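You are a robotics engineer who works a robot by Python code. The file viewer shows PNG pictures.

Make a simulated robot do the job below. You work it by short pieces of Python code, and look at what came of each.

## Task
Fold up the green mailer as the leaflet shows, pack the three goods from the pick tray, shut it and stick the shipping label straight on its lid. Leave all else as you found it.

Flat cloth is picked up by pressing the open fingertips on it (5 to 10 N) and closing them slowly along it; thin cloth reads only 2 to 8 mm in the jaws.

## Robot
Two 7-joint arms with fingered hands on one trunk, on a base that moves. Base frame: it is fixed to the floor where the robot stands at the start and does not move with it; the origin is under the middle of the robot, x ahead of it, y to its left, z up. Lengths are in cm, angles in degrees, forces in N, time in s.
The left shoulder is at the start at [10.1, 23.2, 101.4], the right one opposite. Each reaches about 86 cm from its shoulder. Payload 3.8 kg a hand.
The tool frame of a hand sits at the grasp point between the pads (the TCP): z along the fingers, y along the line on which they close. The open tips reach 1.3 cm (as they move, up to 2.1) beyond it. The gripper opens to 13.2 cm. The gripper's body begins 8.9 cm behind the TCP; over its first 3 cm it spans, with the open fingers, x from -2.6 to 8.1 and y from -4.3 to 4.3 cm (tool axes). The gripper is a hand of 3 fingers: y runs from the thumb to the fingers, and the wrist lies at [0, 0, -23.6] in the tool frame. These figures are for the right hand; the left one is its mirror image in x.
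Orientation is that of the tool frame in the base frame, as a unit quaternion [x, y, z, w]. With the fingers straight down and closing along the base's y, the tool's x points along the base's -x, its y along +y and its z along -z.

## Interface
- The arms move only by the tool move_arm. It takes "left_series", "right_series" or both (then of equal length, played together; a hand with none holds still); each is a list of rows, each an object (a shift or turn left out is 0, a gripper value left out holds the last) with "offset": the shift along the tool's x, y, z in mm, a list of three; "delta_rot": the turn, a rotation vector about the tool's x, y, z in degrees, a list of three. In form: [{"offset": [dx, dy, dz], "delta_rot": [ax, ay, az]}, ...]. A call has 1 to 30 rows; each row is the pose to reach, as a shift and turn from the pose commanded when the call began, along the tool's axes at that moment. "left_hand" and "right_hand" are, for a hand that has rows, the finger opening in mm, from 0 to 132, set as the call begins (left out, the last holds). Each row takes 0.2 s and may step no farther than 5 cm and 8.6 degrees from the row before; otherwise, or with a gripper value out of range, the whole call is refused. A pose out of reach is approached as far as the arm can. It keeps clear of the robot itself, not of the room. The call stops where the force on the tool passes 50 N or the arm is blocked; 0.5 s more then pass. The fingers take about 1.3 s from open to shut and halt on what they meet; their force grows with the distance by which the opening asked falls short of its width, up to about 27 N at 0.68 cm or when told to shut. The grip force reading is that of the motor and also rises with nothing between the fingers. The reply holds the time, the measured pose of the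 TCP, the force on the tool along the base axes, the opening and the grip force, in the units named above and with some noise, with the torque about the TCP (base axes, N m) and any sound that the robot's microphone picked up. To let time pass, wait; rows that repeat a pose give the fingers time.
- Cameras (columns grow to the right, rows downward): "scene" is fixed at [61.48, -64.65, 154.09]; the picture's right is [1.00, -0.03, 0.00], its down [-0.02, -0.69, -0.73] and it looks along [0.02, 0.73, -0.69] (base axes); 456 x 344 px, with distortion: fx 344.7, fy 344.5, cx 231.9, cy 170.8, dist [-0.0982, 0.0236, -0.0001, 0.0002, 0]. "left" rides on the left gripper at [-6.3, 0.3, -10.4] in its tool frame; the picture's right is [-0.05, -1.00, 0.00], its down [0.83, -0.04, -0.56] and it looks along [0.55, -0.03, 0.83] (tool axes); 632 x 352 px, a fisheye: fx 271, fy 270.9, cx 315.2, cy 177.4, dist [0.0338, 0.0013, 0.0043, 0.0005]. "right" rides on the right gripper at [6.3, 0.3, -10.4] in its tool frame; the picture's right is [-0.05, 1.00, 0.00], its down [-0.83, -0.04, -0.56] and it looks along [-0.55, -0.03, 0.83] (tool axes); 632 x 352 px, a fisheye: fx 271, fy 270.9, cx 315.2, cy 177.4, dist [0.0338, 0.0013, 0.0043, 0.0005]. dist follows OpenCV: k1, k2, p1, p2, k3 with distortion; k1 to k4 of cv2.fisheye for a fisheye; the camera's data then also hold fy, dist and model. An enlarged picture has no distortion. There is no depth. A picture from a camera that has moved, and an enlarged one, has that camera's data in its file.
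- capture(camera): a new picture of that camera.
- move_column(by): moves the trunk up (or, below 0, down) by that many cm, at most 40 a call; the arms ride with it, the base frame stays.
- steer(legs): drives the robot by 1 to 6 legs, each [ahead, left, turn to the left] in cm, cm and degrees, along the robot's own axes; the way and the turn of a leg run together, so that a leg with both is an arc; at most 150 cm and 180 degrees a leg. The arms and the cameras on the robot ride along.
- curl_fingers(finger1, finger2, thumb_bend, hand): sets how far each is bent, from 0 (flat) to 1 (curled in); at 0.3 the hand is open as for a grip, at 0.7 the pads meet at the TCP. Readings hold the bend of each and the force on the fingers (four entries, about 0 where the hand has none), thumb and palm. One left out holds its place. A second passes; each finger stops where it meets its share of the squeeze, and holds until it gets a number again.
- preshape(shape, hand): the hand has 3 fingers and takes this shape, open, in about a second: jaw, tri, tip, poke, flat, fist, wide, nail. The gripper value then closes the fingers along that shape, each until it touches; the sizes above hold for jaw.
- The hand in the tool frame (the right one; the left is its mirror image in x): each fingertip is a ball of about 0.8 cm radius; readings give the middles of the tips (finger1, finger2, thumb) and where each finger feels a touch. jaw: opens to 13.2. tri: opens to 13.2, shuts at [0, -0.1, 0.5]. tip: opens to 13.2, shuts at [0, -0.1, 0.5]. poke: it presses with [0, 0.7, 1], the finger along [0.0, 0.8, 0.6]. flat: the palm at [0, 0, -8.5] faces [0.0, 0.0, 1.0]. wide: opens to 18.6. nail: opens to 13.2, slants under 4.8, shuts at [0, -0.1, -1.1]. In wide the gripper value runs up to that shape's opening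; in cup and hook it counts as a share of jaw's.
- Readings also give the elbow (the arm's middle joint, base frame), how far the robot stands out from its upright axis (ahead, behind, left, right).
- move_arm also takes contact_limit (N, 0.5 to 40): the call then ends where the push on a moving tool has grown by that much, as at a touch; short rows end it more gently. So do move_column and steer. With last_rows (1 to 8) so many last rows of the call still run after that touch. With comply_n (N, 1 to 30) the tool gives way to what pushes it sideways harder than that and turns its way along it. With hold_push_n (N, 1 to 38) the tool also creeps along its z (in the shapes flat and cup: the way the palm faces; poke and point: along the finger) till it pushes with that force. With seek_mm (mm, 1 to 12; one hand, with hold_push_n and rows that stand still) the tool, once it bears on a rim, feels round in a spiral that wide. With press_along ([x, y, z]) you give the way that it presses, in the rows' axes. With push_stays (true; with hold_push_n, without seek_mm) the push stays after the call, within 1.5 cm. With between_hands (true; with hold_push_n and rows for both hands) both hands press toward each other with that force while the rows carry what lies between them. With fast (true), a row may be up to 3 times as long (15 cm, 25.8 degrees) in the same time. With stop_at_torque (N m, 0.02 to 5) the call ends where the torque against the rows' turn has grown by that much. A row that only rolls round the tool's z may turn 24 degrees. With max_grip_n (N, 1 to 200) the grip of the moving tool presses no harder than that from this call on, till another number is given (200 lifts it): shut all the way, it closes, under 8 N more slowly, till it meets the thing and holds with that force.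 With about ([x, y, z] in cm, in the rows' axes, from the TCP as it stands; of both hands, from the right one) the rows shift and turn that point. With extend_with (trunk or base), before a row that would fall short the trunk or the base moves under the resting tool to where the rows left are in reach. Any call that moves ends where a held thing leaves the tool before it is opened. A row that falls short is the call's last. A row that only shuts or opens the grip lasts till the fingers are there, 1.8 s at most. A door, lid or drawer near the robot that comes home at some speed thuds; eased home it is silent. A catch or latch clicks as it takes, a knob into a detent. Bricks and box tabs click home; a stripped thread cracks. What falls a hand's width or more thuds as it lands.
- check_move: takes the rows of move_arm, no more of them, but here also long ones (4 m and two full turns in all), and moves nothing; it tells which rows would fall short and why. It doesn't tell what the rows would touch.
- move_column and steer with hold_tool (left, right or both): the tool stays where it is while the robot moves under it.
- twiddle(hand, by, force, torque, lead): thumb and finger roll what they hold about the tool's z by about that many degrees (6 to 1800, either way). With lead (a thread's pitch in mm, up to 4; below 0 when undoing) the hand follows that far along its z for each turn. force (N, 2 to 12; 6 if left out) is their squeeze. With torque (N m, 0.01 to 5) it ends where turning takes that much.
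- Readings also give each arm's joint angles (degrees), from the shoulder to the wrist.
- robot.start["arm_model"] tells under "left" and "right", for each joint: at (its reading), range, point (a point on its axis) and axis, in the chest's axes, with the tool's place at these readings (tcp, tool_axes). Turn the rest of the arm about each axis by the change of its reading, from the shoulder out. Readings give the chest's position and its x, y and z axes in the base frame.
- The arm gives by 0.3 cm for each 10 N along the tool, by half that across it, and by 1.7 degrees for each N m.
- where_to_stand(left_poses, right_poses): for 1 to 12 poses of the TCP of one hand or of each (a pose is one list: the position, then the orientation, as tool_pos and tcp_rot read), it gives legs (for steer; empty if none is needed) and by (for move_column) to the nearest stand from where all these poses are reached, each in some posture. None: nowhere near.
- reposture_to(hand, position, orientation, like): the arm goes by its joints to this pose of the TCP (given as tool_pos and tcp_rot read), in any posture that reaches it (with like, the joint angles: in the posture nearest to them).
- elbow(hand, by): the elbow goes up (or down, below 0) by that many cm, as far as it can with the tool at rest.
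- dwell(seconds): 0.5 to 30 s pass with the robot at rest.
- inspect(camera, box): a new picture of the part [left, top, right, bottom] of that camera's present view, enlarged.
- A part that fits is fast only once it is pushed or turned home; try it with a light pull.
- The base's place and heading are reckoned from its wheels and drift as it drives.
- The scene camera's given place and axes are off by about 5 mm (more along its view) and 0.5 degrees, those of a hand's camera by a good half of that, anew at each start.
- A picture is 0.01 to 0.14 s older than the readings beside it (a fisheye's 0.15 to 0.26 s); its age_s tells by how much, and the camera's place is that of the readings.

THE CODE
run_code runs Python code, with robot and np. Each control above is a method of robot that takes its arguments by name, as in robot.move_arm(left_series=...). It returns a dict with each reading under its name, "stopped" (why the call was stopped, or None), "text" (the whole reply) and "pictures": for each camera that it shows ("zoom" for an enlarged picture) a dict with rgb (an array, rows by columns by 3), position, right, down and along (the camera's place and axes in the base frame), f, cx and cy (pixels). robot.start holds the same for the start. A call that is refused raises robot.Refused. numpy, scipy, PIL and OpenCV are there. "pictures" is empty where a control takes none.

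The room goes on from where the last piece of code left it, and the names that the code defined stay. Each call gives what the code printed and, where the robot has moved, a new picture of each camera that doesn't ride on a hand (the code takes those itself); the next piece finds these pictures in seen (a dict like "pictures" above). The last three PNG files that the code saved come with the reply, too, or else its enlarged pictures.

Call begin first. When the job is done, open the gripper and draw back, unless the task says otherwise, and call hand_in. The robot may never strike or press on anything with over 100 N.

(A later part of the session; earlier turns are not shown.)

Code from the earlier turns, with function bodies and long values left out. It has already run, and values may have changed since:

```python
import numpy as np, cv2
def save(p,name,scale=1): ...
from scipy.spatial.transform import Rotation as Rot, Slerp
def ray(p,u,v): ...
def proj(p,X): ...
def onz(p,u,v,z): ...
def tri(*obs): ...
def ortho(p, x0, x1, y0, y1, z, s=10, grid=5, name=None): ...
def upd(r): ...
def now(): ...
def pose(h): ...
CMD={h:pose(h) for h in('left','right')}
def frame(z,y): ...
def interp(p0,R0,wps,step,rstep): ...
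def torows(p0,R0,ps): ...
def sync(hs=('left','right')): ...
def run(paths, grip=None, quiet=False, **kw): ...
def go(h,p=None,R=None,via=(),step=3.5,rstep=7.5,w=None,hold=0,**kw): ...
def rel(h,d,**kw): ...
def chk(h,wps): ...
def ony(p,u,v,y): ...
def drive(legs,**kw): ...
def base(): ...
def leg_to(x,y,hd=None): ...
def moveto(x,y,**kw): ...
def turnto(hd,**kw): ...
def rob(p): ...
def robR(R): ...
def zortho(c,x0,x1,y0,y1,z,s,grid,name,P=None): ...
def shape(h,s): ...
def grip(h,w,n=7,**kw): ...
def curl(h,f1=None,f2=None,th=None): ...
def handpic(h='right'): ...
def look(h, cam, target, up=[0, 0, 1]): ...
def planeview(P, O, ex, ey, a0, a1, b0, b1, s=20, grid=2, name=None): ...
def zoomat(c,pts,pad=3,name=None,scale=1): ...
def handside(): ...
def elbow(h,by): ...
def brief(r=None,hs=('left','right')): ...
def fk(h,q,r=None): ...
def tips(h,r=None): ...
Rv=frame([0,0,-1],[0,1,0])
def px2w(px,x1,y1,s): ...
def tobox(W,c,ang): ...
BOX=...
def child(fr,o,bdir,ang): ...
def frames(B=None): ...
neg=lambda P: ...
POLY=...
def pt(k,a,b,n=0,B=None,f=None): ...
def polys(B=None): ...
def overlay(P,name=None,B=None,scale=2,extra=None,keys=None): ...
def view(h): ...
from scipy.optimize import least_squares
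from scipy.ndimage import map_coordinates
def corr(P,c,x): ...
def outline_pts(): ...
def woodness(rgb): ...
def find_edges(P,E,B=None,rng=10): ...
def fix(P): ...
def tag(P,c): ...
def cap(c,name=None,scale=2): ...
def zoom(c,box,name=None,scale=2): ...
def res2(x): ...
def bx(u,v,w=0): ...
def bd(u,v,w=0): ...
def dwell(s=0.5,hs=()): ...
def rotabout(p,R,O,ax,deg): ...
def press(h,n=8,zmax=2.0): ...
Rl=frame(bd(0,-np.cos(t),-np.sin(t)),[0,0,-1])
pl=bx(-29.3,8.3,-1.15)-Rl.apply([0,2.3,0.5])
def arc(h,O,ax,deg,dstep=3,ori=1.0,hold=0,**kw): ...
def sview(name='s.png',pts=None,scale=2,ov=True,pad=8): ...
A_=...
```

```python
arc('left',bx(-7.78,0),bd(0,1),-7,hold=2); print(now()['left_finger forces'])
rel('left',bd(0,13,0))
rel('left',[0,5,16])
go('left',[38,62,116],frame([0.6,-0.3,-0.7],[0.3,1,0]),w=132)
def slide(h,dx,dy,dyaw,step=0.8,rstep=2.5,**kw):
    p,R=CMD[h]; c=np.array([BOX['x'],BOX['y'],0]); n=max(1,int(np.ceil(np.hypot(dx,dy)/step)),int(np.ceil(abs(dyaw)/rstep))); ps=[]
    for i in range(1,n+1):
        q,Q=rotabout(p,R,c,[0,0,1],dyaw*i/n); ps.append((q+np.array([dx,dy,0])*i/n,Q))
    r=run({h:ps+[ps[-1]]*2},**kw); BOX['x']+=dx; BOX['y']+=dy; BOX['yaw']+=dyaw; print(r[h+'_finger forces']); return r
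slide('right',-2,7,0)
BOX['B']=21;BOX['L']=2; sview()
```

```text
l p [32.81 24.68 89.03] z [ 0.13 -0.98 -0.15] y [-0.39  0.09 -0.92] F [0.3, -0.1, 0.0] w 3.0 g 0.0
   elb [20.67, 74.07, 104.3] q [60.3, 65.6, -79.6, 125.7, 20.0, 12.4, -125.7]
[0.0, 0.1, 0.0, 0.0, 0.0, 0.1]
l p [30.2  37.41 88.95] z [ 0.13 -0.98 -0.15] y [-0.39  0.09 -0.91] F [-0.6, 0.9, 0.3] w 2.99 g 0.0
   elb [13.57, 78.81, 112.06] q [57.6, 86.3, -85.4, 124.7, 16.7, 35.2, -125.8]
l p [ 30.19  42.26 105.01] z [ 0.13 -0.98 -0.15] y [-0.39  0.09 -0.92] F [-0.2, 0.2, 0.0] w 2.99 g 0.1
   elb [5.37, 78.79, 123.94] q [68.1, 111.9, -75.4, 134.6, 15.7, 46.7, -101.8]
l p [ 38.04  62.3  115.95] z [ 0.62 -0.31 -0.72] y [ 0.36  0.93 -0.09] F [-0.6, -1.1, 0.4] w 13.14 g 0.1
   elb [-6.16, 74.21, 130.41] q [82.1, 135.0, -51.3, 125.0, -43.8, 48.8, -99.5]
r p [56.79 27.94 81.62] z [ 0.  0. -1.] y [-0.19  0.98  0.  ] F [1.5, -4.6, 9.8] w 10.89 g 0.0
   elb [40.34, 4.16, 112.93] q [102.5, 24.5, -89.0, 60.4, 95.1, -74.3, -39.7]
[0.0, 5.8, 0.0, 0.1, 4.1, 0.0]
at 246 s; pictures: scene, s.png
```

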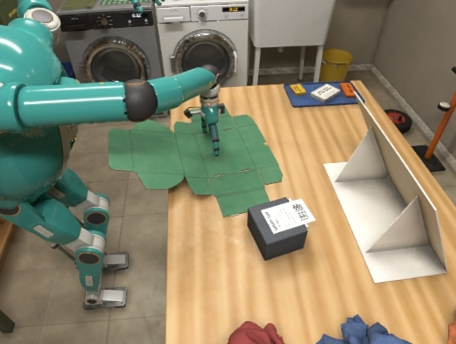

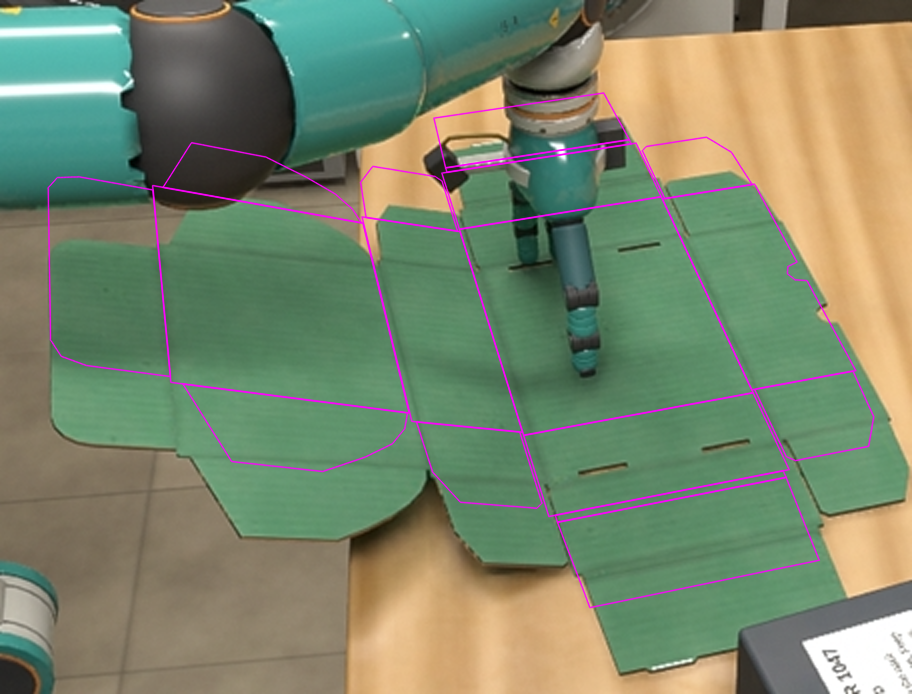

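```python
ZS=zoomat('scene',np.vstack(list(polys().values())),pad=8)
def fitpts(obs,names,scale=2,prior=None,B=None):
    # obs: list of (P,[(panel,a,b,u,v),...]) with pixels read in pictures enlarged by scale
    B=B or BOX; x0=np.array([B[n] for n in names],float)
    def res(x):
        f=frames({**B,**dict(zip(names,x))}); R_=[]
        for P,O in obs:
            X=np.array([pt(o[0],o[1],o[2],f=f) for o in O]); uv=proj(P,X); d=np.linalg.norm(X-P['position'],axis=1)
            R_.append(((uv-((np.array([o[3:5] for o in O])+0.5)/scale-0.5))*d[:,None]/P['f']).ravel())
        R_.append((x-x0)*0.002); return np.concatenate(R_)
    s=least_squares(res,x0,loss='soft_l1',f_scale=0.2); B.update(zip(names,[float(v) for v in s.x]))
    print({n:round(B[n],2) for n in names},'rms',round(float(np.sqrt(np.mean(s.fun**2))),3))
fitpts([(ZS,[('FR',-5.6,7.2,907,497),('FR',-0.65,7.2,829,515),('IR',-7.07,7.24,620,673),('F',1.13,7.35,826,322),('L',-10.5,14.8,177,456),('DR',11.75,6.5,241,538),('BR',5.6,7.2,481,564),('L',-10.5,0,430,470),('BL',-5.6,7.2,388,207)])],['x','y','yaw','B','L'])
rel('right',[0,0,6]); shape('right','wide'); grip('right',165); print(now()['right_fingertips'])
go('right',bx(-2.5,0,3.0),frame([0,0,-1],bd(0,1)))
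r=rel('right',[0,0,-4],step=0.15,contact_limit=3); print(tips('right'))
sview()
```

```text
{'x': 60.47, 'y': 23.74, 'yaw': 10.88, 'B': 18.75, 'L': -0.13} rms 2.927
r p [56.56 28.11 87.36] z [-0.    0.01 -1.  ] y [-0.19  0.98  0.01] F [-0.1, -0.1, 0.6] w 10.91 g 0.0
   elb [40.32, 3.31, 116.26] q [107.3, 27.3, -87.2, 63.5, 98.4, -78.8, -38.7]
r p [56.55 28.13 87.33] z [-0.    0.01 -1.  ] y [-0.19  0.98  0.01] F [-0.4, 0.0, -0.1] w 16.41 g 0.2
   elb [40.25, 3.66, 115.98] q [107.3, 27.2, -87.2, 63.4, 98.4, -78.8, -38.8]
[[1.18, 8.95, -0.62], [-1.14, 9.11, -0.55], [0.02, -9.16, -0.67]]
r p [57.98 23.3  83.14] z [-0. -0. -1.] y [-0.19  0.98 -0.  ] F [0.5, -0.1, -0.3] w 16.4 g 0.1
   elb [40.26, 0.43, 114.68] q [103.0, 31.5, -90.0, 64.6, 97.1, -74.6, -42.9]
r p [58.18 23.23 80.44] z [-0. -0. -1.] y [-0.19  0.98 -0.  ] F [-0.8, -0.6, 1.1] w 16.53 g 0.1
STOPPED stopped in row 19 (right hand): the force on the tool changed by as much as was asked; the commanded pose now lies on the row's line, as far along as the tool got
   elb [40.23, 0.97, 112.56] q [100.5, 29.8, -90.2, 62.0, 95.6, -72.9, -43.9]
[[55.31 31.89 81.08]
 [57.62 32.44 81.02]
 [59.91 14.24 81.12]]
at 255 s; pictures: scene, s.png
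```

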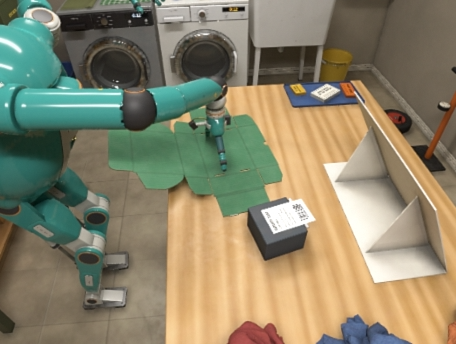

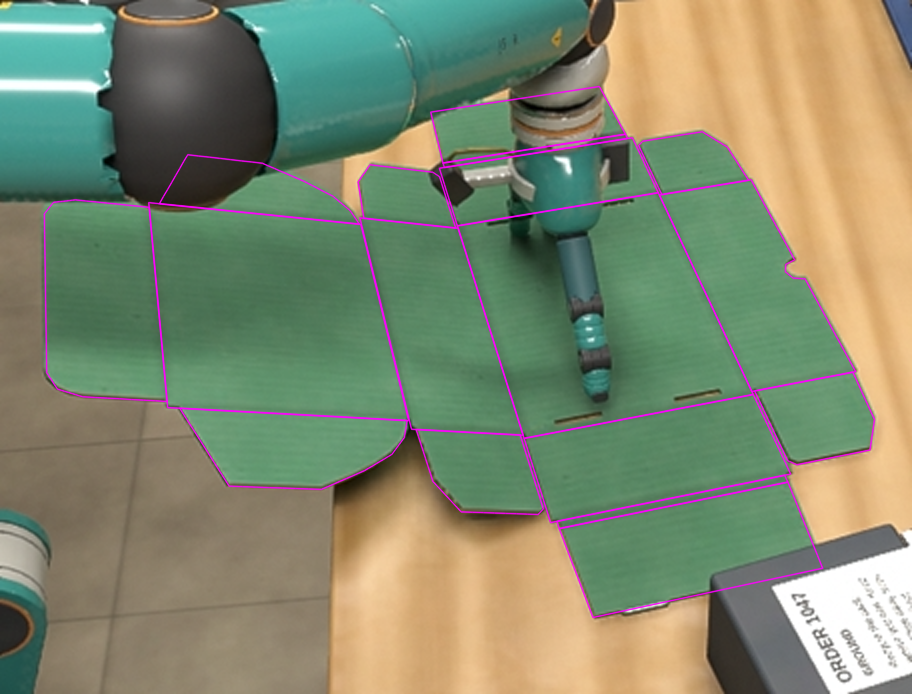

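```python
rel('right',[0,0,-0.25],hold=3); print(now()['right_finger forces'])
slide('right',-1.5,5,-5)
sview()
```

```text
r p [58.11 23.15 80.41] z [-0.01 -0.   -1.  ] y [-0.19  0.98  0.  ] F [-1.0, -0.3, 4.8] w 16.42 g 0.1
   elb [40.1, 0.96, 112.77] q [100.3, 29.8, -90.1, 62.0, 95.5, -72.8, -43.9]
[1.5, 1.0, 0.0, 0.1, 1.8, 0.1]
r p [56.67 28.37 80.57] z [ 0.  0. -1.] y [-0.1   0.99  0.  ] F [1.5, -1.3, 5.7] w 16.48 g 0.9
   elb [40.16, 5.01, 112.14] q [101.4, 23.0, -89.1, 58.5, 94.6, -73.7, -35.2]
[1.1, 2.1, 0.0, 0.1, 1.8, 0.0]
at 259 s; pictures: scene, s.png
```

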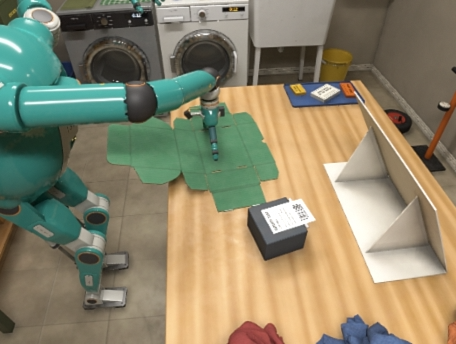

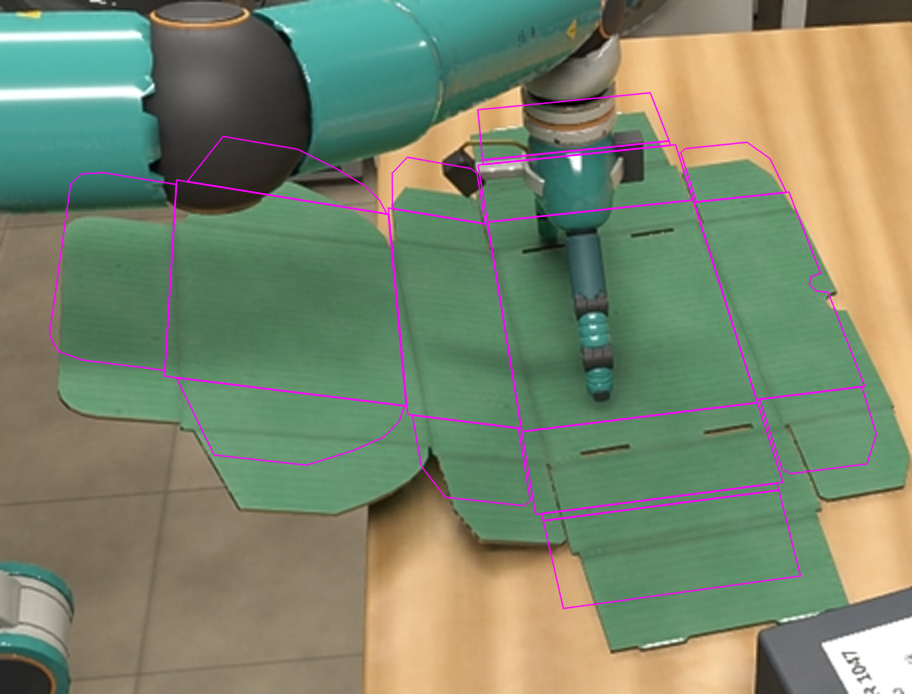

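```python
def free_edges(keys=None):
    E=[]
    def add(k,p,q,n=None):
        if keys and k not in keys: return
        n=n or max(2,int(np.linalg.norm(np.array(q,float)-p)/1.2))
        for t in np.linspace(0.12,0.88,n): E.append((k,np.array(p)*(1-t)+np.array(q)*t,np.array(q,float)-p))
    add('F',(-11.3,7.35),(-1.2,7.35)); add('F',(1.2,7.35),(11.3,7.35))
    for k in('FL','FR','BL','BR'):
        v=POLY[k]; add(k,v[2],v[3]); add(k,v[3],v[4]); add(k,v[4],v[5])
    for s in'LR':
        v=POLY['I'+s]; add('I'+s,v[0],v[1]); add('I'+s,v[2],v[3]); add('I'+s,(-2.4,7.24),(2.4,7.24))
        v=POLY['D'+s]
        for i in(2,3,4,5): add('D'+s,v[i],v[i+1])
    v=POLY['T']; add('T',v[0],v[1]); add('T',v[3],v[4]); add('T',v[6],v[7])
    return E
def find_edges2(P,E,B=None,rng=10):
    f=frames(B); W=woodness(P['rgb']); g=P['rgb'].astype(np.float32); Bl=(g[...,2]-g[...,0])/(g.sum(2)+30); H_,W_=W.shape; out=[]
    for k,ab,t in E:
        X=pt(k,*ab,f=f); X2=pt(k,*(ab+0.02*t/np.linalg.norm(t)),f=f)
        if (X-P['position'])@P['along']<1: continue
        cen=np.mean(POLY[k],0); u,u2,uc=proj(P,[X,X2,pt(k,*cen,f=f)]); d=u2-u; d/=np.linalg.norm(d); n=np.array([-d[1],d[0]])
        if n@(uc-u)>0: n=-n
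        if not(0<u[0]<W_ and 0<u[1]<H_): continue
        s=np.arange(-rng,rng+.01,0.5); S=u+s[:,None]*n
        w=np.mean([map_coordinates(W,[S[:,1]+d[1]*j,S[:,0]+d[0]*j],order=1,mode='nearest') for j in(-1,0,1)],0)
        bl=map_coordinates(Bl,[S[:,1],S[:,0]],order=1,mode='nearest')
        th=-0.05; ix=np.where((w[:-1]<th)&(w[1:]>=th))[0]
        ix=[i for i in ix if i>=4 and i+5<len(s) and -0.24<w[i-4]<-0.08 and bl[i-4]<0.13 and w[i+5]>-0.02]
        if not ix: continue
        i=min(ix,key=lambda i:abs(s[i])); s0=s[i]+0.5*(th-w[i])/(w[i+1]-w[i]); out.append((k,ab,u+s0*n,n))
    return out
def autofit(Ps,names,keys=None,rngs=(25,15,8,5,4),B=None,E=None):
    B=B or BOX; E=E or free_edges(keys)
    for rng in rngs:
        OB=[find_edges2(P,E,B,rng) for P in Ps]; x0=np.array([B[n] for n in names],float)
        def res(x):
            f=frames({**B,**dict(zip(names,x))}); R_=[]
            for P,O in zip(Ps,OB):
                if not O: continue
                X=np.array([pt(k,*ab,f=f) for k,ab,u,n in O]); uv=proj(P,X); d=np.linalg.norm(X-P['position'],axis=1)
                R_.append(np.sum((uv-np.array([o[2] for o in O]))*np.array([o[3] for o in O]),1)*d/P['f'])
            R_.append((x-x0)*0.02); return np.concatenate(R_)
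        s=least_squares(res,x0,loss='soft_l1',f_scale=0.15); B.update(zip(names,[float(v) for v in s.x]))
    print({n:round(B[n],2) for n in names},[len(o) for o in OB],'rms',round(float(np.sqrt(np.mean(s.fun**2))),3))
rel('right',[0,0,8]); shape('right','jaw')
BOX.update(x=60.3,y=25.5,yaw=9)
Z=sview(); autofit([Z],['x','y','yaw','B','L']); overlay(Z,'s.png')
```

```text
r p [56.68 28.34 88.3 ] z [-0.  0. -1.] y [-0.1  1.   0. ] F [0.3, -0.3, -0.4] w 16.41 g 0.1
   elb [40.19, 3.76, 116.7] q [107.8, 27.0, -86.3, 62.9, 98.2, -80.0, -33.8]
{'x': 59.88, 'y': 25.59, 'yaw': 9.28, 'B': 20.01, 'L': -1.86} [127] rms 0.103
at 261 s; pictures: scene, s.png
```

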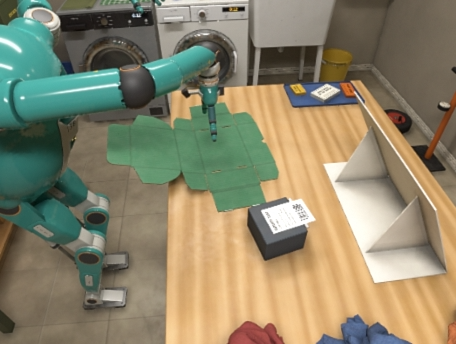

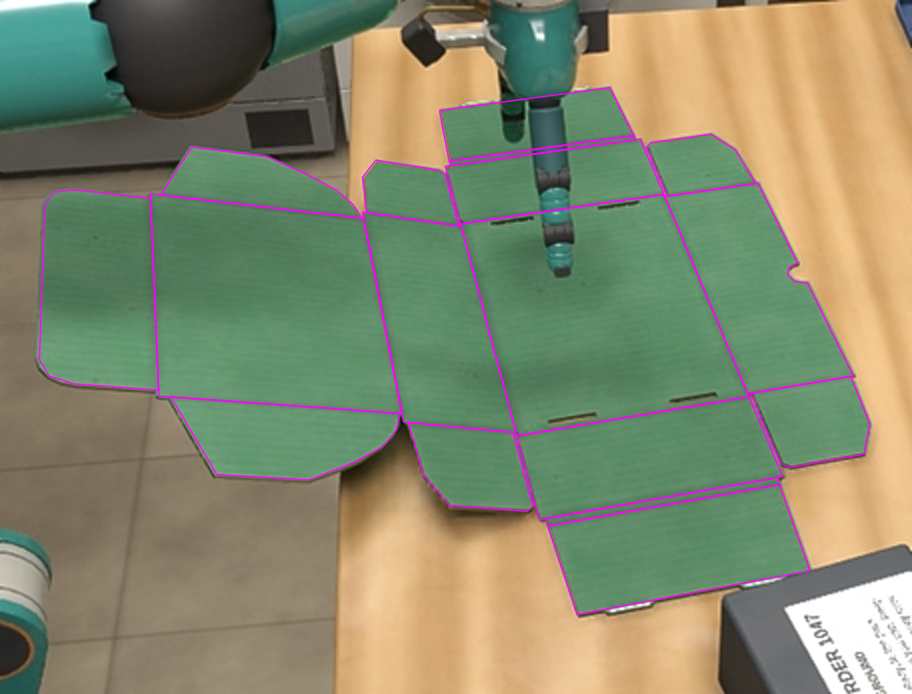

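```python
PV=np.array([56,30,80.])
go('right',PV+[0,0,7],Rv,w=4,hold=5); go('right',PV+[0,0,2.4],Rv); press('right',10)
def turned(B,P,deg):
    B2=dict(B); q=Rot.from_euler('z',deg,degrees=True).apply(np.array([B['x'],B['y'],0])-[P[0],P[1],0]); B2.update(x=P[0]+q[0],y=P[1]+q[1],yaw=B['yaw']+deg); return B2
def pinchpose(B,k,a,b,az,sgn=-1):
    f=frames(B); n=f[k][3]; d=np.array([np.cos(np.radians(az)),np.sin(np.radians(az)),0]); d[2]=-(d@n)/n[2]
    R=frame(d,sgn*n); return pt(k,a,b,f=f)-R.apply([0,0,0.4]),R
PP=[pinchpose(turned(BOX,PV,-t),'T',7.2,4.0,-68+t*0.06) for t in np.linspace(0,100,41)]
p0,R0_=PP[0]; pre=p0-R0_.apply([0,0,9])
print(p0,PP[-1][0]); chk('left',[(pre+[0,4,12],R0_),(pre,R0_)]+PP[::8])
```

```text
r p [56.01 29.87 87.14] z [ 0.01  0.   -1.  ] y [-0.  1.  0.] F [0.0, 0.2, -0.5] w 9.59 g 0.1
   elb [40.03, 4.83, 115.9] q [107.3, 24.6, -86.7, 62.3, 97.2, -79.0, -26.3]
r p [56.03 29.88 82.4 ] z [ 0.01 -0.   -1.  ] y [-0.  1. -0.] F [-0.8, -0.2, 0.3] w 7.22 g 0.1
   elb [40.12, 5.85, 113.85] q [103.9, 22.1, -89.2, 59.4, 95.8, -74.9, -27.3]
r p [56.07 29.89 81.69] z [ 0.01 -0.   -1.  ] y [-0.  1. -0.] F [0.4, -0.5, 2.6] w 0.46 g 0.1
   elb [40.09, 5.77, 112.76] q [103.1, 21.4, -89.2, 58.4, 95.3, -74.5, -27.7]
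[0.8, 0.4, 0.0, 0.0, 1.5, 0.0]
[26.31 27.8  88.55] [58.41 59.88 88.64]
left hand would fall short: row 1, 2, 3, 4, 5, 7, 8 (row 1: joint 2, 4 at its end (1 is at the shoulder); short by 9.5 cm and 29.0 degrees; another posture of the arm reaches the last pose; with extend_with the robot looks for a place from which the rows are in reach)
left fingertips at the last pose, as now bent (base frame): [[59.9, 62.2, 81.7], [57.8, 61.2, 81.4], [58.6, 57.2, 95.8]]
at 267 s; pictures: scene
```

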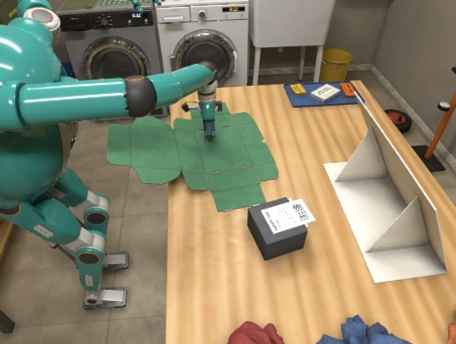

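```python
rel('right',[0,0,-0.2],hold=3)
def mk(az0,az1,a,b): return [pinchpose(turned(BOX,PV,-t),'T',a,b,az0+(az1-az0)*t/100) for t in np.linspace(0,100,41)]
for az0,b in[(-90,3.5),(-100,3.5)]:
    PP=mk(az0,-62,7.2,b); p0,R0_=PP[0]; pre=p0-R0_.apply([0,0,7])
    chk('left',[(pre+[8,6,8],R0_),(pre,R0_)]+PP[::4])
```

```text
r p [56.07 30.09 81.7 ] z [ 0.01  0.   -1.  ] y [-0.  1.  0.] F [-0.4, 1.0, 6.8] w 0.51 g 0.1
   elb [40.09, 5.77, 112.76] q [103.0, 21.3, -89.1, 58.3, 95.2, -74.5, -27.8]
every row is in reach
left fingertips at the last pose, as now bent (base frame): [[59.9, 61.8, 81.6], [57.8, 60.7, 81.2], [58.6, 56.8, 95.7]]
every row is in reach
left fingertips at the last pose, as now bent (base frame): [[59.9, 61.8, 81.6], [57.8, 60.7, 81.2], [58.6, 56.8, 95.7]]
at 268 s; pictures: scene
```

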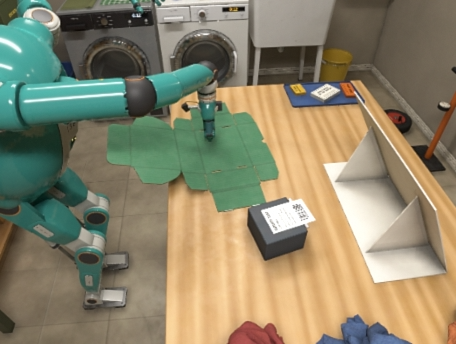

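```python
Z=sview(); autofit([Z],['x','y','yaw','B','L'],rngs=(8,5,4))
def pinchpose(B,k,a,b,az,sgn=-1,tilt=12):
    f=frames(B); n=f[k][3]; d=np.array([np.cos(np.radians(az)),np.sin(np.radians(az)),0]); d[2]=-(d@n)/n[2]; d/=np.linalg.norm(d)
    t=np.radians(tilt); R=frame(d*np.cos(t)-n*np.sin(t),sgn*n); return pt(k,a,b,f=f)-R.apply([0,0,0.4]),R
PP=mk(-89,-62,7.6,3.6); p0,R0_=PP[0]; pre=p0+[0,7,0]
go('left',pre+[8,8,10],R0_,w=36); go('left',pre+[0,6,0],R0_); go('left',pre,R0_); dwell()
overlay(cap('left'),'l.png')
```

```text
{'x': 59.9, 'y': 25.6, 'yaw': 9.29, 'B': 19.85, 'L': -1.73} [124] rms 0.1
l p [34.83 43.13 98.44] z [-0.04 -0.99 -0.14] y [-0.3   0.15 -0.94] F [-0.2, 0.0, -0.1] w 3.61 g 0.0
   elb [12.8, 79.04, 115.93] q [61.9, 92.0, -70.2, 113.5, 1.8, 57.3, -100.0]
l p [26.88 41.24 88.34] z [-0.04 -0.99 -0.14] y [-0.3   0.15 -0.94] F [0.2, -0.1, 0.4] w 3.62 g 0.0
   elb [11.37, 79.46, 111.85] q [49.2, 88.3, -76.3, 118.7, 0.2, 49.9, -118.3]
l p [26.92 35.18 88.45] z [-0.04 -0.99 -0.14] y [-0.3   0.15 -0.94] F [0.5, 0.7, -0.1] w 3.62 g 0.0
   elb [14.13, 78.22, 109.19] q [52.5, 81.8, -78.1, 123.6, -0.8, 38.4, -116.2]
at 273 s; pictures: scene, s.png, l.png
```

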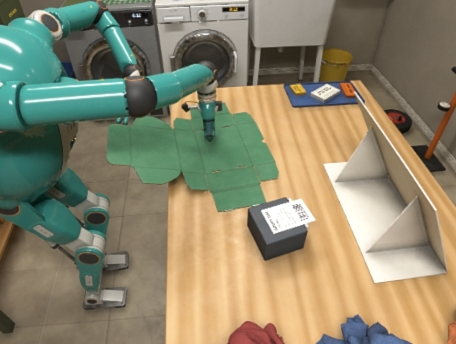

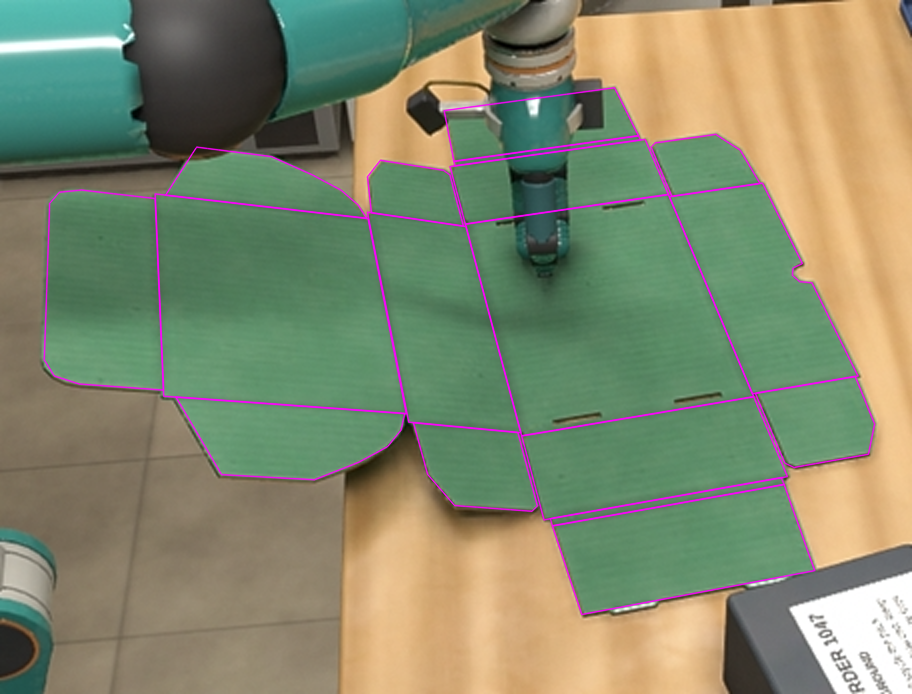

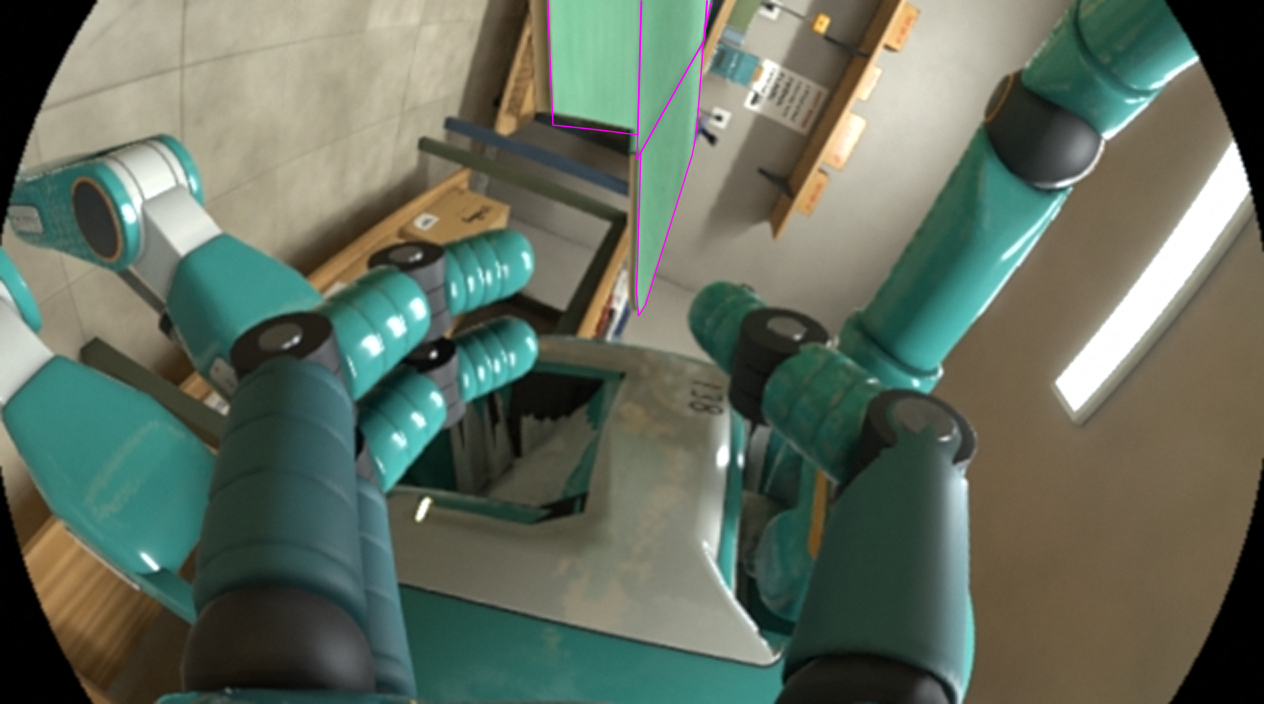

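```python
go('left',p0,R0_,step=1.5)
grip('left',8,n=4); grip('left',0,n=8,max_grip_n=6); print(now()['left_finger forces'],now()['left_fingertips'])
B0=dict(BOX)
r=run({'left':PP[1:17]+[PP[16]]*2}); print(r['left_finger forces'],r['right_force'])
BOX.update(turned(B0,PV,-40)); Z=sview(); autofit([Z],['x','y','yaw','B','L'])
```

```text
l p [27.04 28.24 88.46] z [-0.04 -0.99 -0.14] y [-0.3   0.15 -0.94] F [0.2, -0.2, -0.6] w 3.62 g 0.0
   elb [17.57, 76.25, 105.28] q [55.6, 71.7, -78.9, 126.9, -3.9, 24.9, -111.9]
l p [27.01 28.23 88.58] z [-0.04 -0.99 -0.14] y [-0.3   0.15 -0.94] F [-0.4, 0.5, -0.4] w 0.73 g 0.1
   elb [17.57, 76.25, 105.28] q [55.7, 71.7, -78.9, 126.8, -3.9, 25.0, -111.8]
l p [27.01 28.22 88.58] z [-0.04 -0.99 -0.14] y [-0.3   0.15 -0.94] F [0.1, -0.6, 0.4] w 0.01 g 6.0
   elb [17.57, 76.25, 105.28] q [55.6, 71.7, -78.9, 126.8, -3.8, 25.0, -111.8]
[3.3, 3.3, 0.0, 0.0, 6.6, 0.0] [[-1.28, 0.85, 0.66], [1.25, 0.74, 0.59], [-0.02, -0.83, 0.46]]
l p [32.43 47.47 88.47] z [ 0.14 -0.9  -0.4 ] y [-0.3   0.35 -0.89] F [-0.6, -0.5, -1.2] w 0.01 g 5.8
   elb [9.37, 79.66, 117.72] q [53.9, 98.3, -75.6, 119.2, -3.4, 40.7, -110.1]
[3.6, 3.3, 0.1, 0.1, 7.1, 0.0] [0.1, 0.6, 7.5]
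{'x': 57.29, 'y': 25.21, 'yaw': -27.76, 'B': 18.52, 'L': -0.65} [97] rms 0.055
at 282 s; pictures: scene, s.png
```

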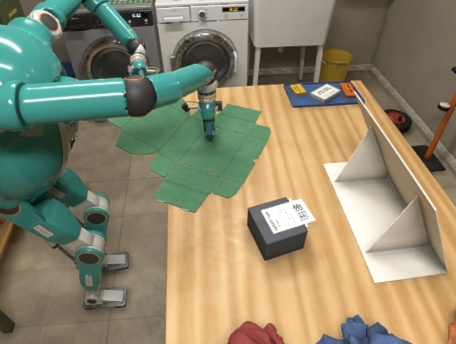

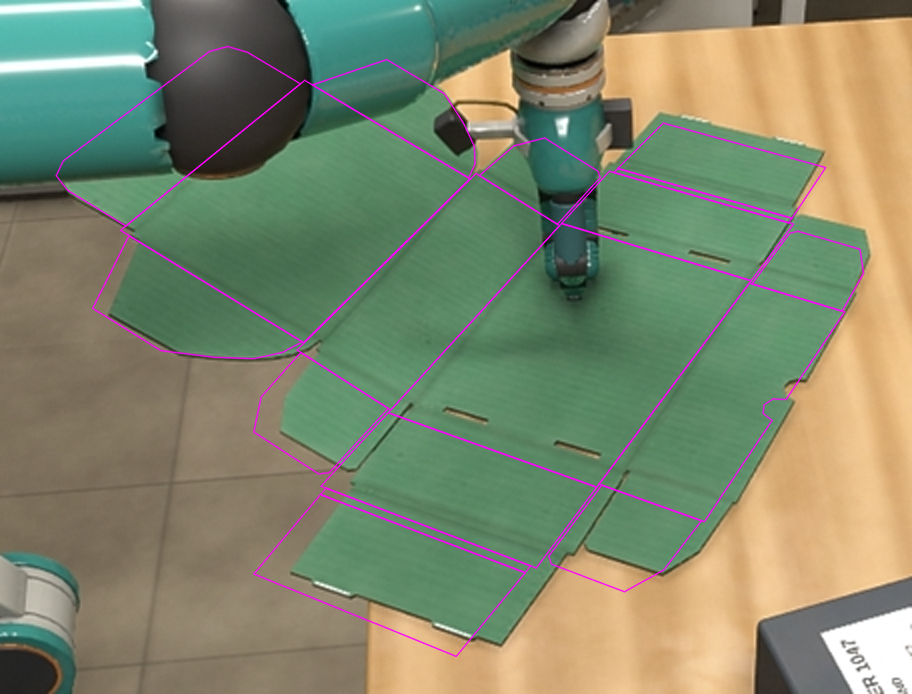

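```python
def sfit(names=('x','y','yaw','B','L'),name='s.png',**kw):
    Z=zoomat('scene',np.vstack(list(polys().values())),pad=8); autofit([Z],list(names),**kw); overlay(Z,name); return Z
r=run({'left':PP[17:]+[PP[-1]]*2}); print(r['left_finger forces'],r['right_force'])
BOX.update(turned(BOX,PV,-58)); Z=sfit(rngs=(35,25,15,8,5,4))
```

```text
l p [58.88 59.44 88.58] z [ 0.45 -0.77 -0.46] y [-0.09  0.48 -0.87] F [-1.4, -0.8, -0.5] w 0.01 g 6.3
   elb [20.91, 75.55, 110.51] q [69.5, 73.6, -72.1, 64.7, -13.1, 52.6, -108.1]
[3.3, 4.1, 0.0, 0.0, 7.4, 0.0] [0.1, -0.6, 8.8]
{'x': 56.09, 'y': 26.26, 'yaw': -81.39, 'B': 18.03, 'L': 11.81} [94] rms 0.074
at 288 s; pictures: scene, s.png
```

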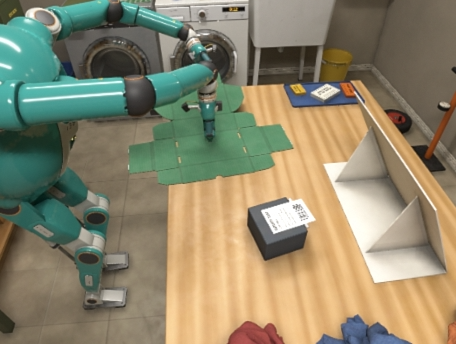

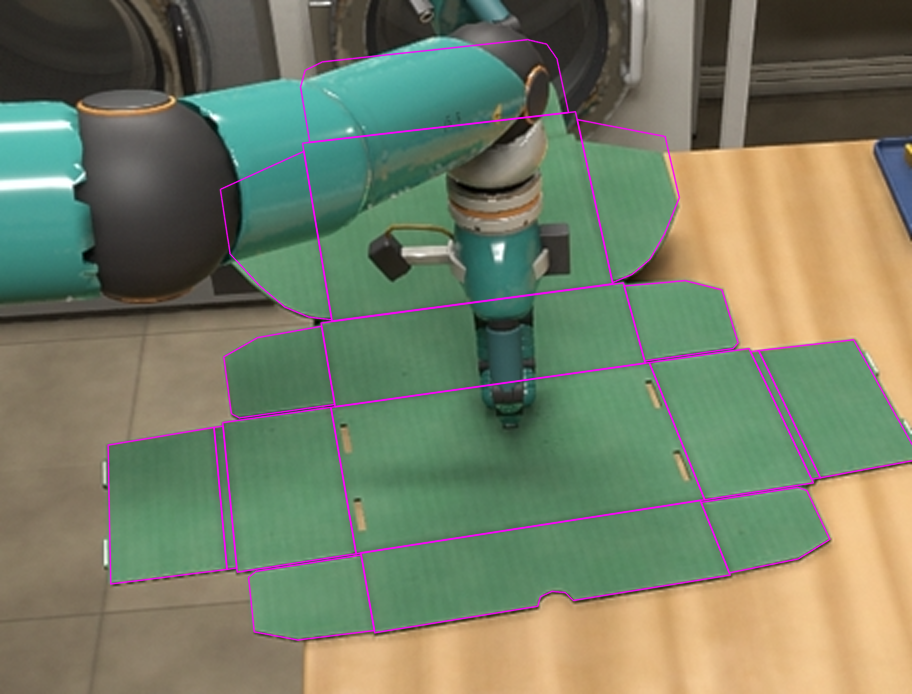

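```python
BOX['L']=-1.5; BOX['B']=19
print(pt('T',7.6,3.6),pose('left')[0])
def tipmodel(w): 
    y=w/20+0.8; return np.array([[1.2,y,0.5],[-1.2,y,0.5],[0,-y-0.1,0.4]])
def holdpose(c,z,y,w):
    # both a finger and the thumb at the same height, their middle at c (tip centres)
    R=frame(z,y); T=tipmodel(w)
    for i in range(4):
        W=R.apply(T); j=int(np.argmin(W[:2,2])); d=W[j,2]-W[2,2]; x=R.apply([1,0,0]); ax=np.cross(W[j]-W[2],[0,0,1.]); ax/=np.linalg.norm(ax)
        R=Rot.from_rotvec(-ax*d/np.linalg.norm(W[j]-W[2]))*R
    W=R.apply(T); j=int(np.argmin(W[:2,2])); return np.array(c)-(W[j]+W[2])/2,R
t=np.radians(40)
ph,Rh=holdpose(bx(-0.5,0,0.95),bd(-np.sin(t),0,-np.cos(t)),bd(0,-1),110)
print(ph,Rh.apply(tipmodel(110))+ph)
rel('right',[0,0,6]); chk('right',[(ph+[0,0,6],Rh),(ph,Rh)])
overlay(cap('left'),'l.png')
```

```text
[58.75 59.45 88.07] [58.88 59.44 88.58]
[55.99 26.93 81.78] [[49.79 25.38 81.05]
 [49.62 27.22 82.58]
 [62.25 28.13 81.05]]
r p [55.96 29.96 87.38] z [ 0.01  0.   -1.  ] y [-0.  1.  0.] F [0.3, -0.7, -0.3] w 0.53 g 0.1
   elb [40.37, 4.99, 115.92] q [106.7, 24.4, -86.0, 61.8, 96.7, -79.5, -26.6]
every row is in reach
right fingertips at the last pose, as now bent (base frame): [[55.0, 26.2, 80.6], [54.9, 28.1, 82.1], [57.1, 27.4, 81.3]]
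at 289 s; pictures: scene, l.png
```

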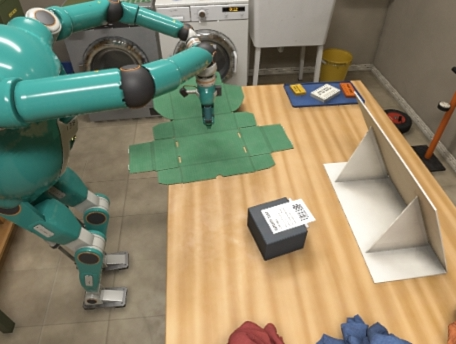

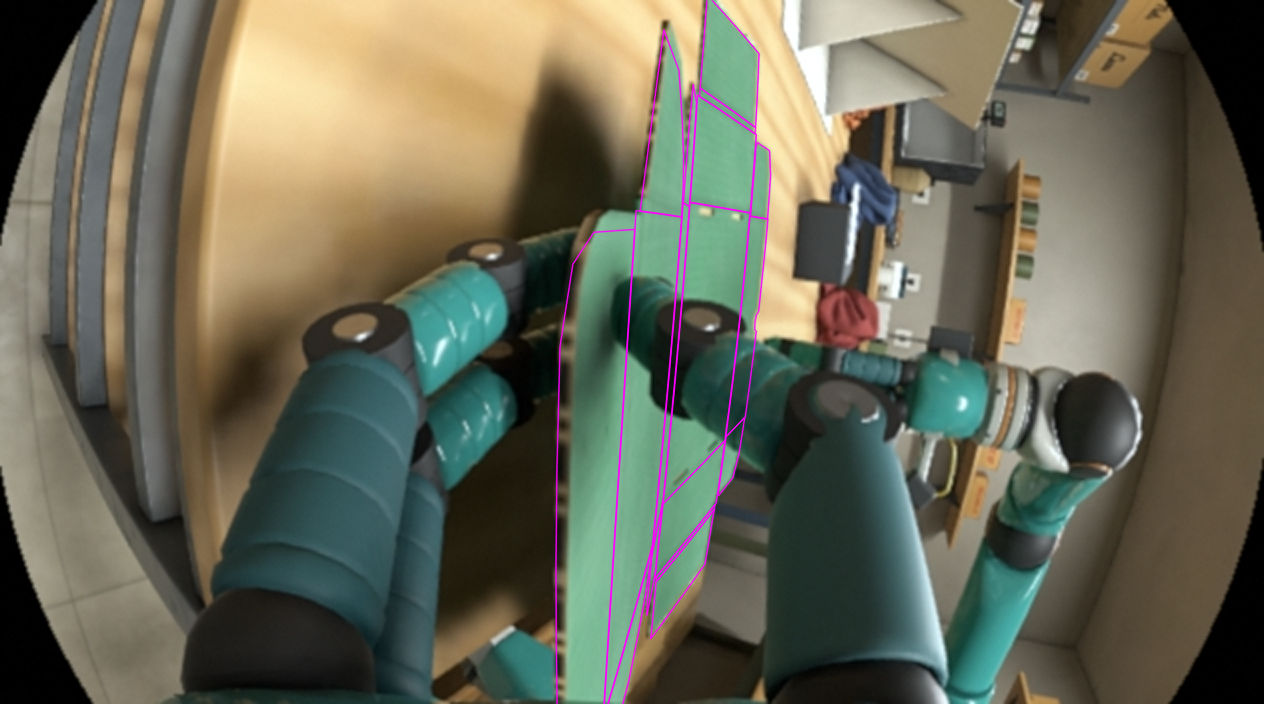

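```python
go('right',ph+[0,0,6],Rh,w=110,max_grip_n=200); go('right',ph+[0,0,1],Rh); press('right',14)
def backpath(Bs,hand_rot,twist):
    p0,R0=CMD['left']; B0=BOX['B']; out=[]; q0=pt('T',7.6,3.6); off=p0-q0
    for b in Bs:
        s=(b-B0)/(Bs[-1]-B0); e=min(1,(b-B0)/25)
        Bx={**BOX,'B':b,'L':-1.5+15*e,'T':3*e}; f=frames(Bx)
        R=Rot.from_rotvec(f['T'][3]*np.radians(twist*s))*Rot.from_rotvec(bd(0,1)*np.radians(hand_rot*s))*R0
        out.append((pt('T',7.6,3.6,f=f)+off*(1-e)-R.apply([0,0,0.4])*e,R))
    return out
for hr,tw in[(80,15),(70,20)]:
    PP=backpath(np.linspace(21,115,48),hr,tw); print(PP[-1][0],PP[-1][1].as_matrix()[:,2]); chk('left',PP[::4]+[PP[-1]])
```

```text
r p [56.04 26.97 87.71] z [-0.14  0.63 -0.77] y [-0.99 -0.15  0.06] F [0.5, -0.7, 0.0] w 11.03 g 0.2
   elb [38.17, -8.65, 107.91] q [84.8, 43.2, -64.0, 72.7, 112.6, -64.3, -145.9]
r p [55.97 26.99 82.78] z [-0.15  0.63 -0.77] y [-0.99 -0.15  0.07] F [-0.2, 0.1, -0.1] w 11.03 g 0.1
   elb [37.85, -7.96, 105.53] q [81.4, 40.1, -65.7, 68.1, 112.0, -61.6, -150.7]
r p [55.98 26.99 81.98] z [-0.13  0.63 -0.76] y [-0.99 -0.14  0.05] F [0.2, -0.9, 5.2] w 11.06 g 0.0
   elb [37.74, -8.25, 105.21] q [80.5, 39.9, -65.6, 68.3, 111.2, -60.6, -151.1]
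[0.1, 0.0, 0.1, 0.1, 5.2, 0.0]
[ 64.46  20.36 101.5 ] [ 0.5   0.32 -0.81]
every row is in reach
left fingertips at the last pose, as now bent (base frame): [[65.8, 21.4, 102.1], [63.7, 21.6, 100.9], [64.8, 19.9, 101.0]]
[ 64.43  20.44 101.5 ] [ 0.56  0.14 -0.81]
every row is in reach
left fingertips at the last pose, as now bent (base frame): [[65.8, 21.4, 102.0], [63.8, 21.6, 100.7], [64.7, 19.9, 101.1]]
at 296 s; pictures: scene
```

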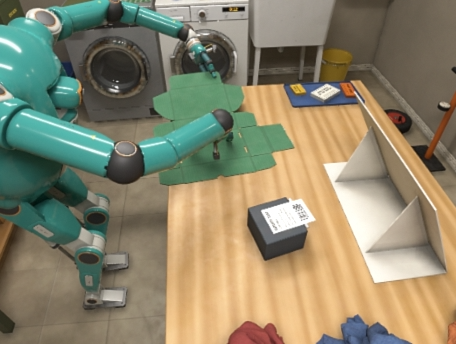

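```python
print(tips('right'))
t=np.radians(45)
def holdat(h,c,z,y,w,n=12,up=3):
    T=np.array(now()[h+'_fingertips']); R=frame(z,y)
    for i in range(4):
        W=R.apply(T); j=int(np.argmin(W[:2,2])); d=W[j,2]-W[2,2]; ax=np.cross(W[j]-W[2],[0,0,1.]); ax/=np.linalg.norm(ax)
        R=Rot.from_rotvec(-ax*d/np.linalg.norm(W[j]-W[2]))*R
    W=R.apply(T); j=int(np.argmin(W[:2,2])); p=np.array(c)-(W[j]+W[2])/2
    go(h,p+[0,0,up],R,quiet=True); go(h,p+[0,0,0.8],R,quiet=True); return press(h,n)
rel('right',[0,0,2],quiet=True)
holdat('right',bx(0.3,0,0.95),bd(-np.sin(t),0,-np.cos(t)),bd(0,-1),110,n=18); print(tips('right'))
```

```text
[[49.75 25.51 81.11]
 [49.54 27.32 82.68]
 [62.25 28.24 81.27]]
r p [56.15 26.16 81.99] z [-0.16  0.69 -0.71] y [-0.99 -0.15  0.07] F [-2.0, -1.0, 7.3] w 11.04 g 0.0
   elb [36.84, -8.55, 103.68] q [76.9, 40.0, -60.9, 66.1, 114.1, -62.5, -156.6]
[0.1, 0.0, 0.0, 0.0, 7.4, 0.1]
[[49.9  24.73 81.17]
 [49.73 26.39 82.89]
 [62.32 27.43 81.21]]
at 300 s; pictures: scene
```

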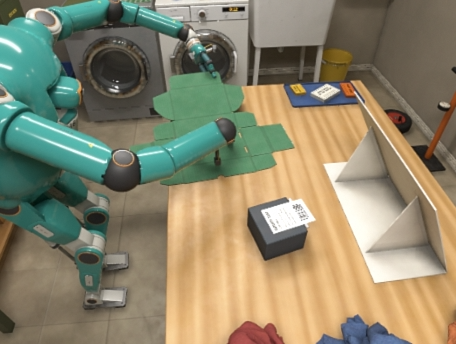

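```python
T=tips('right'); ax=np.cross(T[0]-T[2],[0,0,1.])
r=arc('right',T[2],ax,-2.2,dstep=0.7,hold=3); print(r['right_finger forces'],tips('right'))
rel('right',[0,0,-0.1],hold=3); print(now()['right_finger forces'])
```

```text
r p [56.34 26.14 81.95] z [-0.15  0.69 -0.71] y [-0.99 -0.15  0.06] F [2.9, -0.4, 11.9] w 11.15 g 0.1
   elb [37.0, -8.77, 103.45] q [76.5, 40.1, -60.5, 66.3, 113.8, -62.0, -157.0]
[9.2, 0.0, 0.0, 0.0, 1.9, 0.0] [[50.   24.73 81.14]
 [49.91 26.38 82.78]
 [62.68 27.39 81.31]]
r p [56.32 26.14 81.95] z [-0.14  0.7  -0.7 ] y [-0.99 -0.15  0.05] F [0.6, -2.1, 13.3] w 11.08 g 0.0
   elb [36.73, -8.95, 103.6] q [76.4, 40.2, -60.5, 66.5, 113.6, -61.7, -156.9]
[8.4, 0.0, 0.0, 0.0, 4.3, 0.1]
at 303 s; pictures: scene
```

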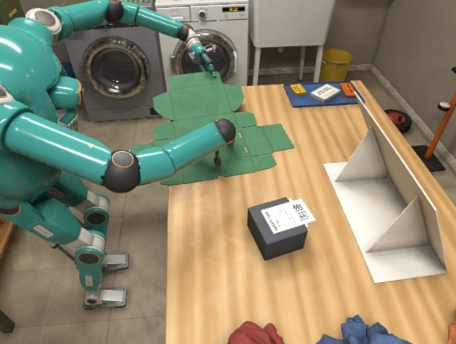

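```python
BS=np.linspace(21,115,48); PP=backpath(BS,78,15)
for i0,i1 in[(0,16),(16,33)]:
    r=run({'left':PP[i0:i1]+[PP[i1-1]]*2}); print(BS[i1-1],r['left_finger forces'],r['right_force'])
BOX.update(B=BS[32],L=13,T=3); Z=sfit(('x','y','yaw','B','L'),rngs=(12,8,5,4))
```

```text
l p [ 60.42  47.74 102.98] z [ 0.48 -0.46 -0.75] y [-0.12  0.81 -0.58] F [2.0, 1.8, -0.8] w 0.01 g 6.1
   elb [22.94, 72.23, 125.74] q [115.2, 77.8, -98.7, 95.0, -61.0, 38.0, -47.4]
51.0 [3.3, 3.9, 0.0, 0.0, 5.9, 0.2] [-1.8, -1.1, 11.8]
l p [ 62.72  33.19 106.34] z [ 0.5  -0.05 -0.86] y [-0.12  0.99 -0.12] F [3.7, 1.3, 3.4] w 0.01 g 5.8
   elb [31.01, 55.35, 132.97] q [135.6, 45.5, -109.3, 85.7, -81.1, 55.1, -18.4]
85.0 [2.4, 4.8, 0.0, 0.1, 6.3, 0.1] [-3.6, -1.1, 13.2]
{'x': 56.4, 'y': 26.33, 'yaw': -80.0, 'B': 88.95, 'L': 6.8} [115] rms 0.067
at 311 s; pictures: scene, s.png
```

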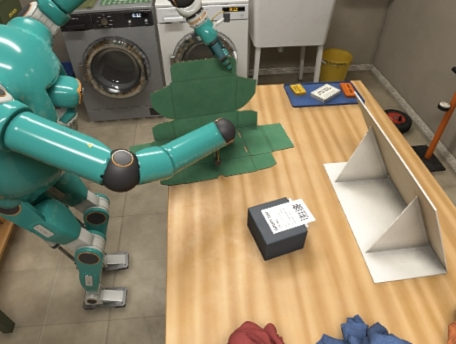

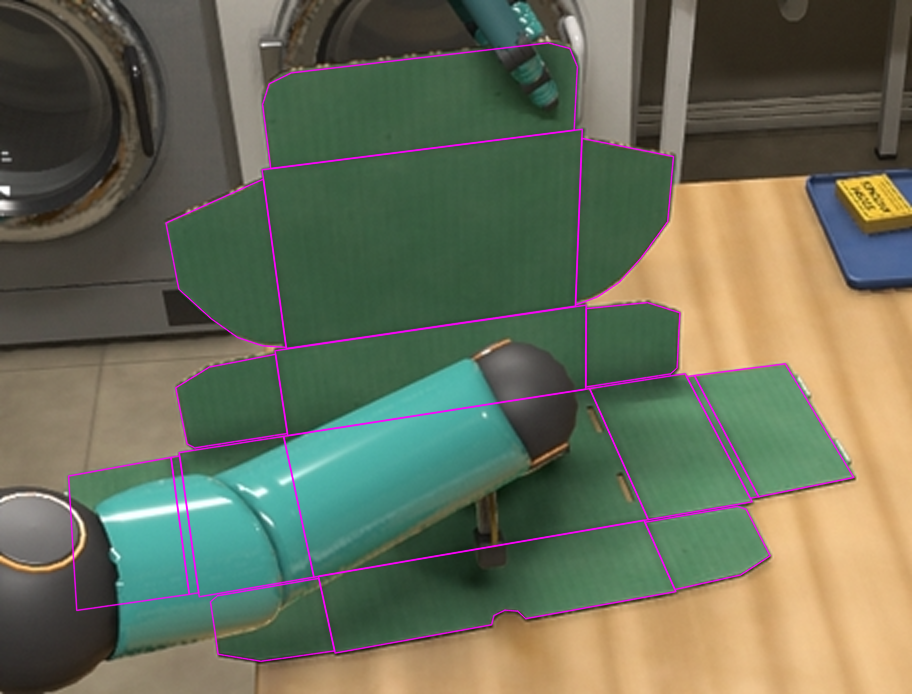

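```python
r=run({'left':PP[33:45]+[PP[44]]*3}); print(BS[44],r['left_finger forces'],r['right_force'])
BOX.update(B=113,L=7); Z=sfit(('x','y','yaw','B','L'),rngs=(12,8,5,4),name='s0.png')
grip('left',30,n=3,max_grip_n=200)
i=44
while i>24:
    r=run({'left':[PP[i-1],PP[i-2],PP[i-3],PP[i-3]]},quiet=True); i-=3; print(BS[i],r['left_finger forces'])
    if max(r['left_finger forces'][:2])<0.2: break
BOX.update(B=BS[i]+6,L=0,T=0); Z=sfit(('x','y','yaw','B','L'),rngs=(20,12,8,5,4))
```

```text
l p [ 64.18  22.83 103.43] z [ 0.51  0.22 -0.83] y [-0.08  0.97  0.22] F [5.5, 0.4, 3.4] w 0.01 g 5.6
   elb [33.25, 39.59, 129.09] q [134.4, 15.8, -110.5, 58.6, -81.5, 70.2, -24.5]
109.0 [2.3, 5.6, 0.0, 0.0, 6.9, 0.0] [-3.1, -1.6, 13.4]
{'x': 56.4, 'y': 26.35, 'yaw': -80.09, 'B': 112.29, 'L': 7.93} [114] rms 0.086
l p [ 64.3   22.79 103.43] z [ 0.51  0.23 -0.83] y [-0.08  0.97  0.22] F [1.2, 0.5, 1.0] w 2.99 g 0.0
   elb [33.17, 39.71, 128.97] q [134.5, 15.6, -110.6, 58.3, -81.6, 70.3, -24.6]
103.0 [0.0, 0.3, 0.1, 0.0, 0.1, 0.0]
97.0 [0.0, 0.4, 0.0, 0.1, 0.0, 0.1]
91.0 [0.1, 0.2, 0.0, 0.0, 0.1, 0.1]
85.0 [0.1, 0.1, 0.0, 0.0, 0.1, 0.0]
{'x': 56.4, 'y': 26.33, 'yaw': -80.1, 'B': 91.56, 'L': -0.62} [115] rms 0.064
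at 321 s; pictures: scene, s0.png, s.png
```

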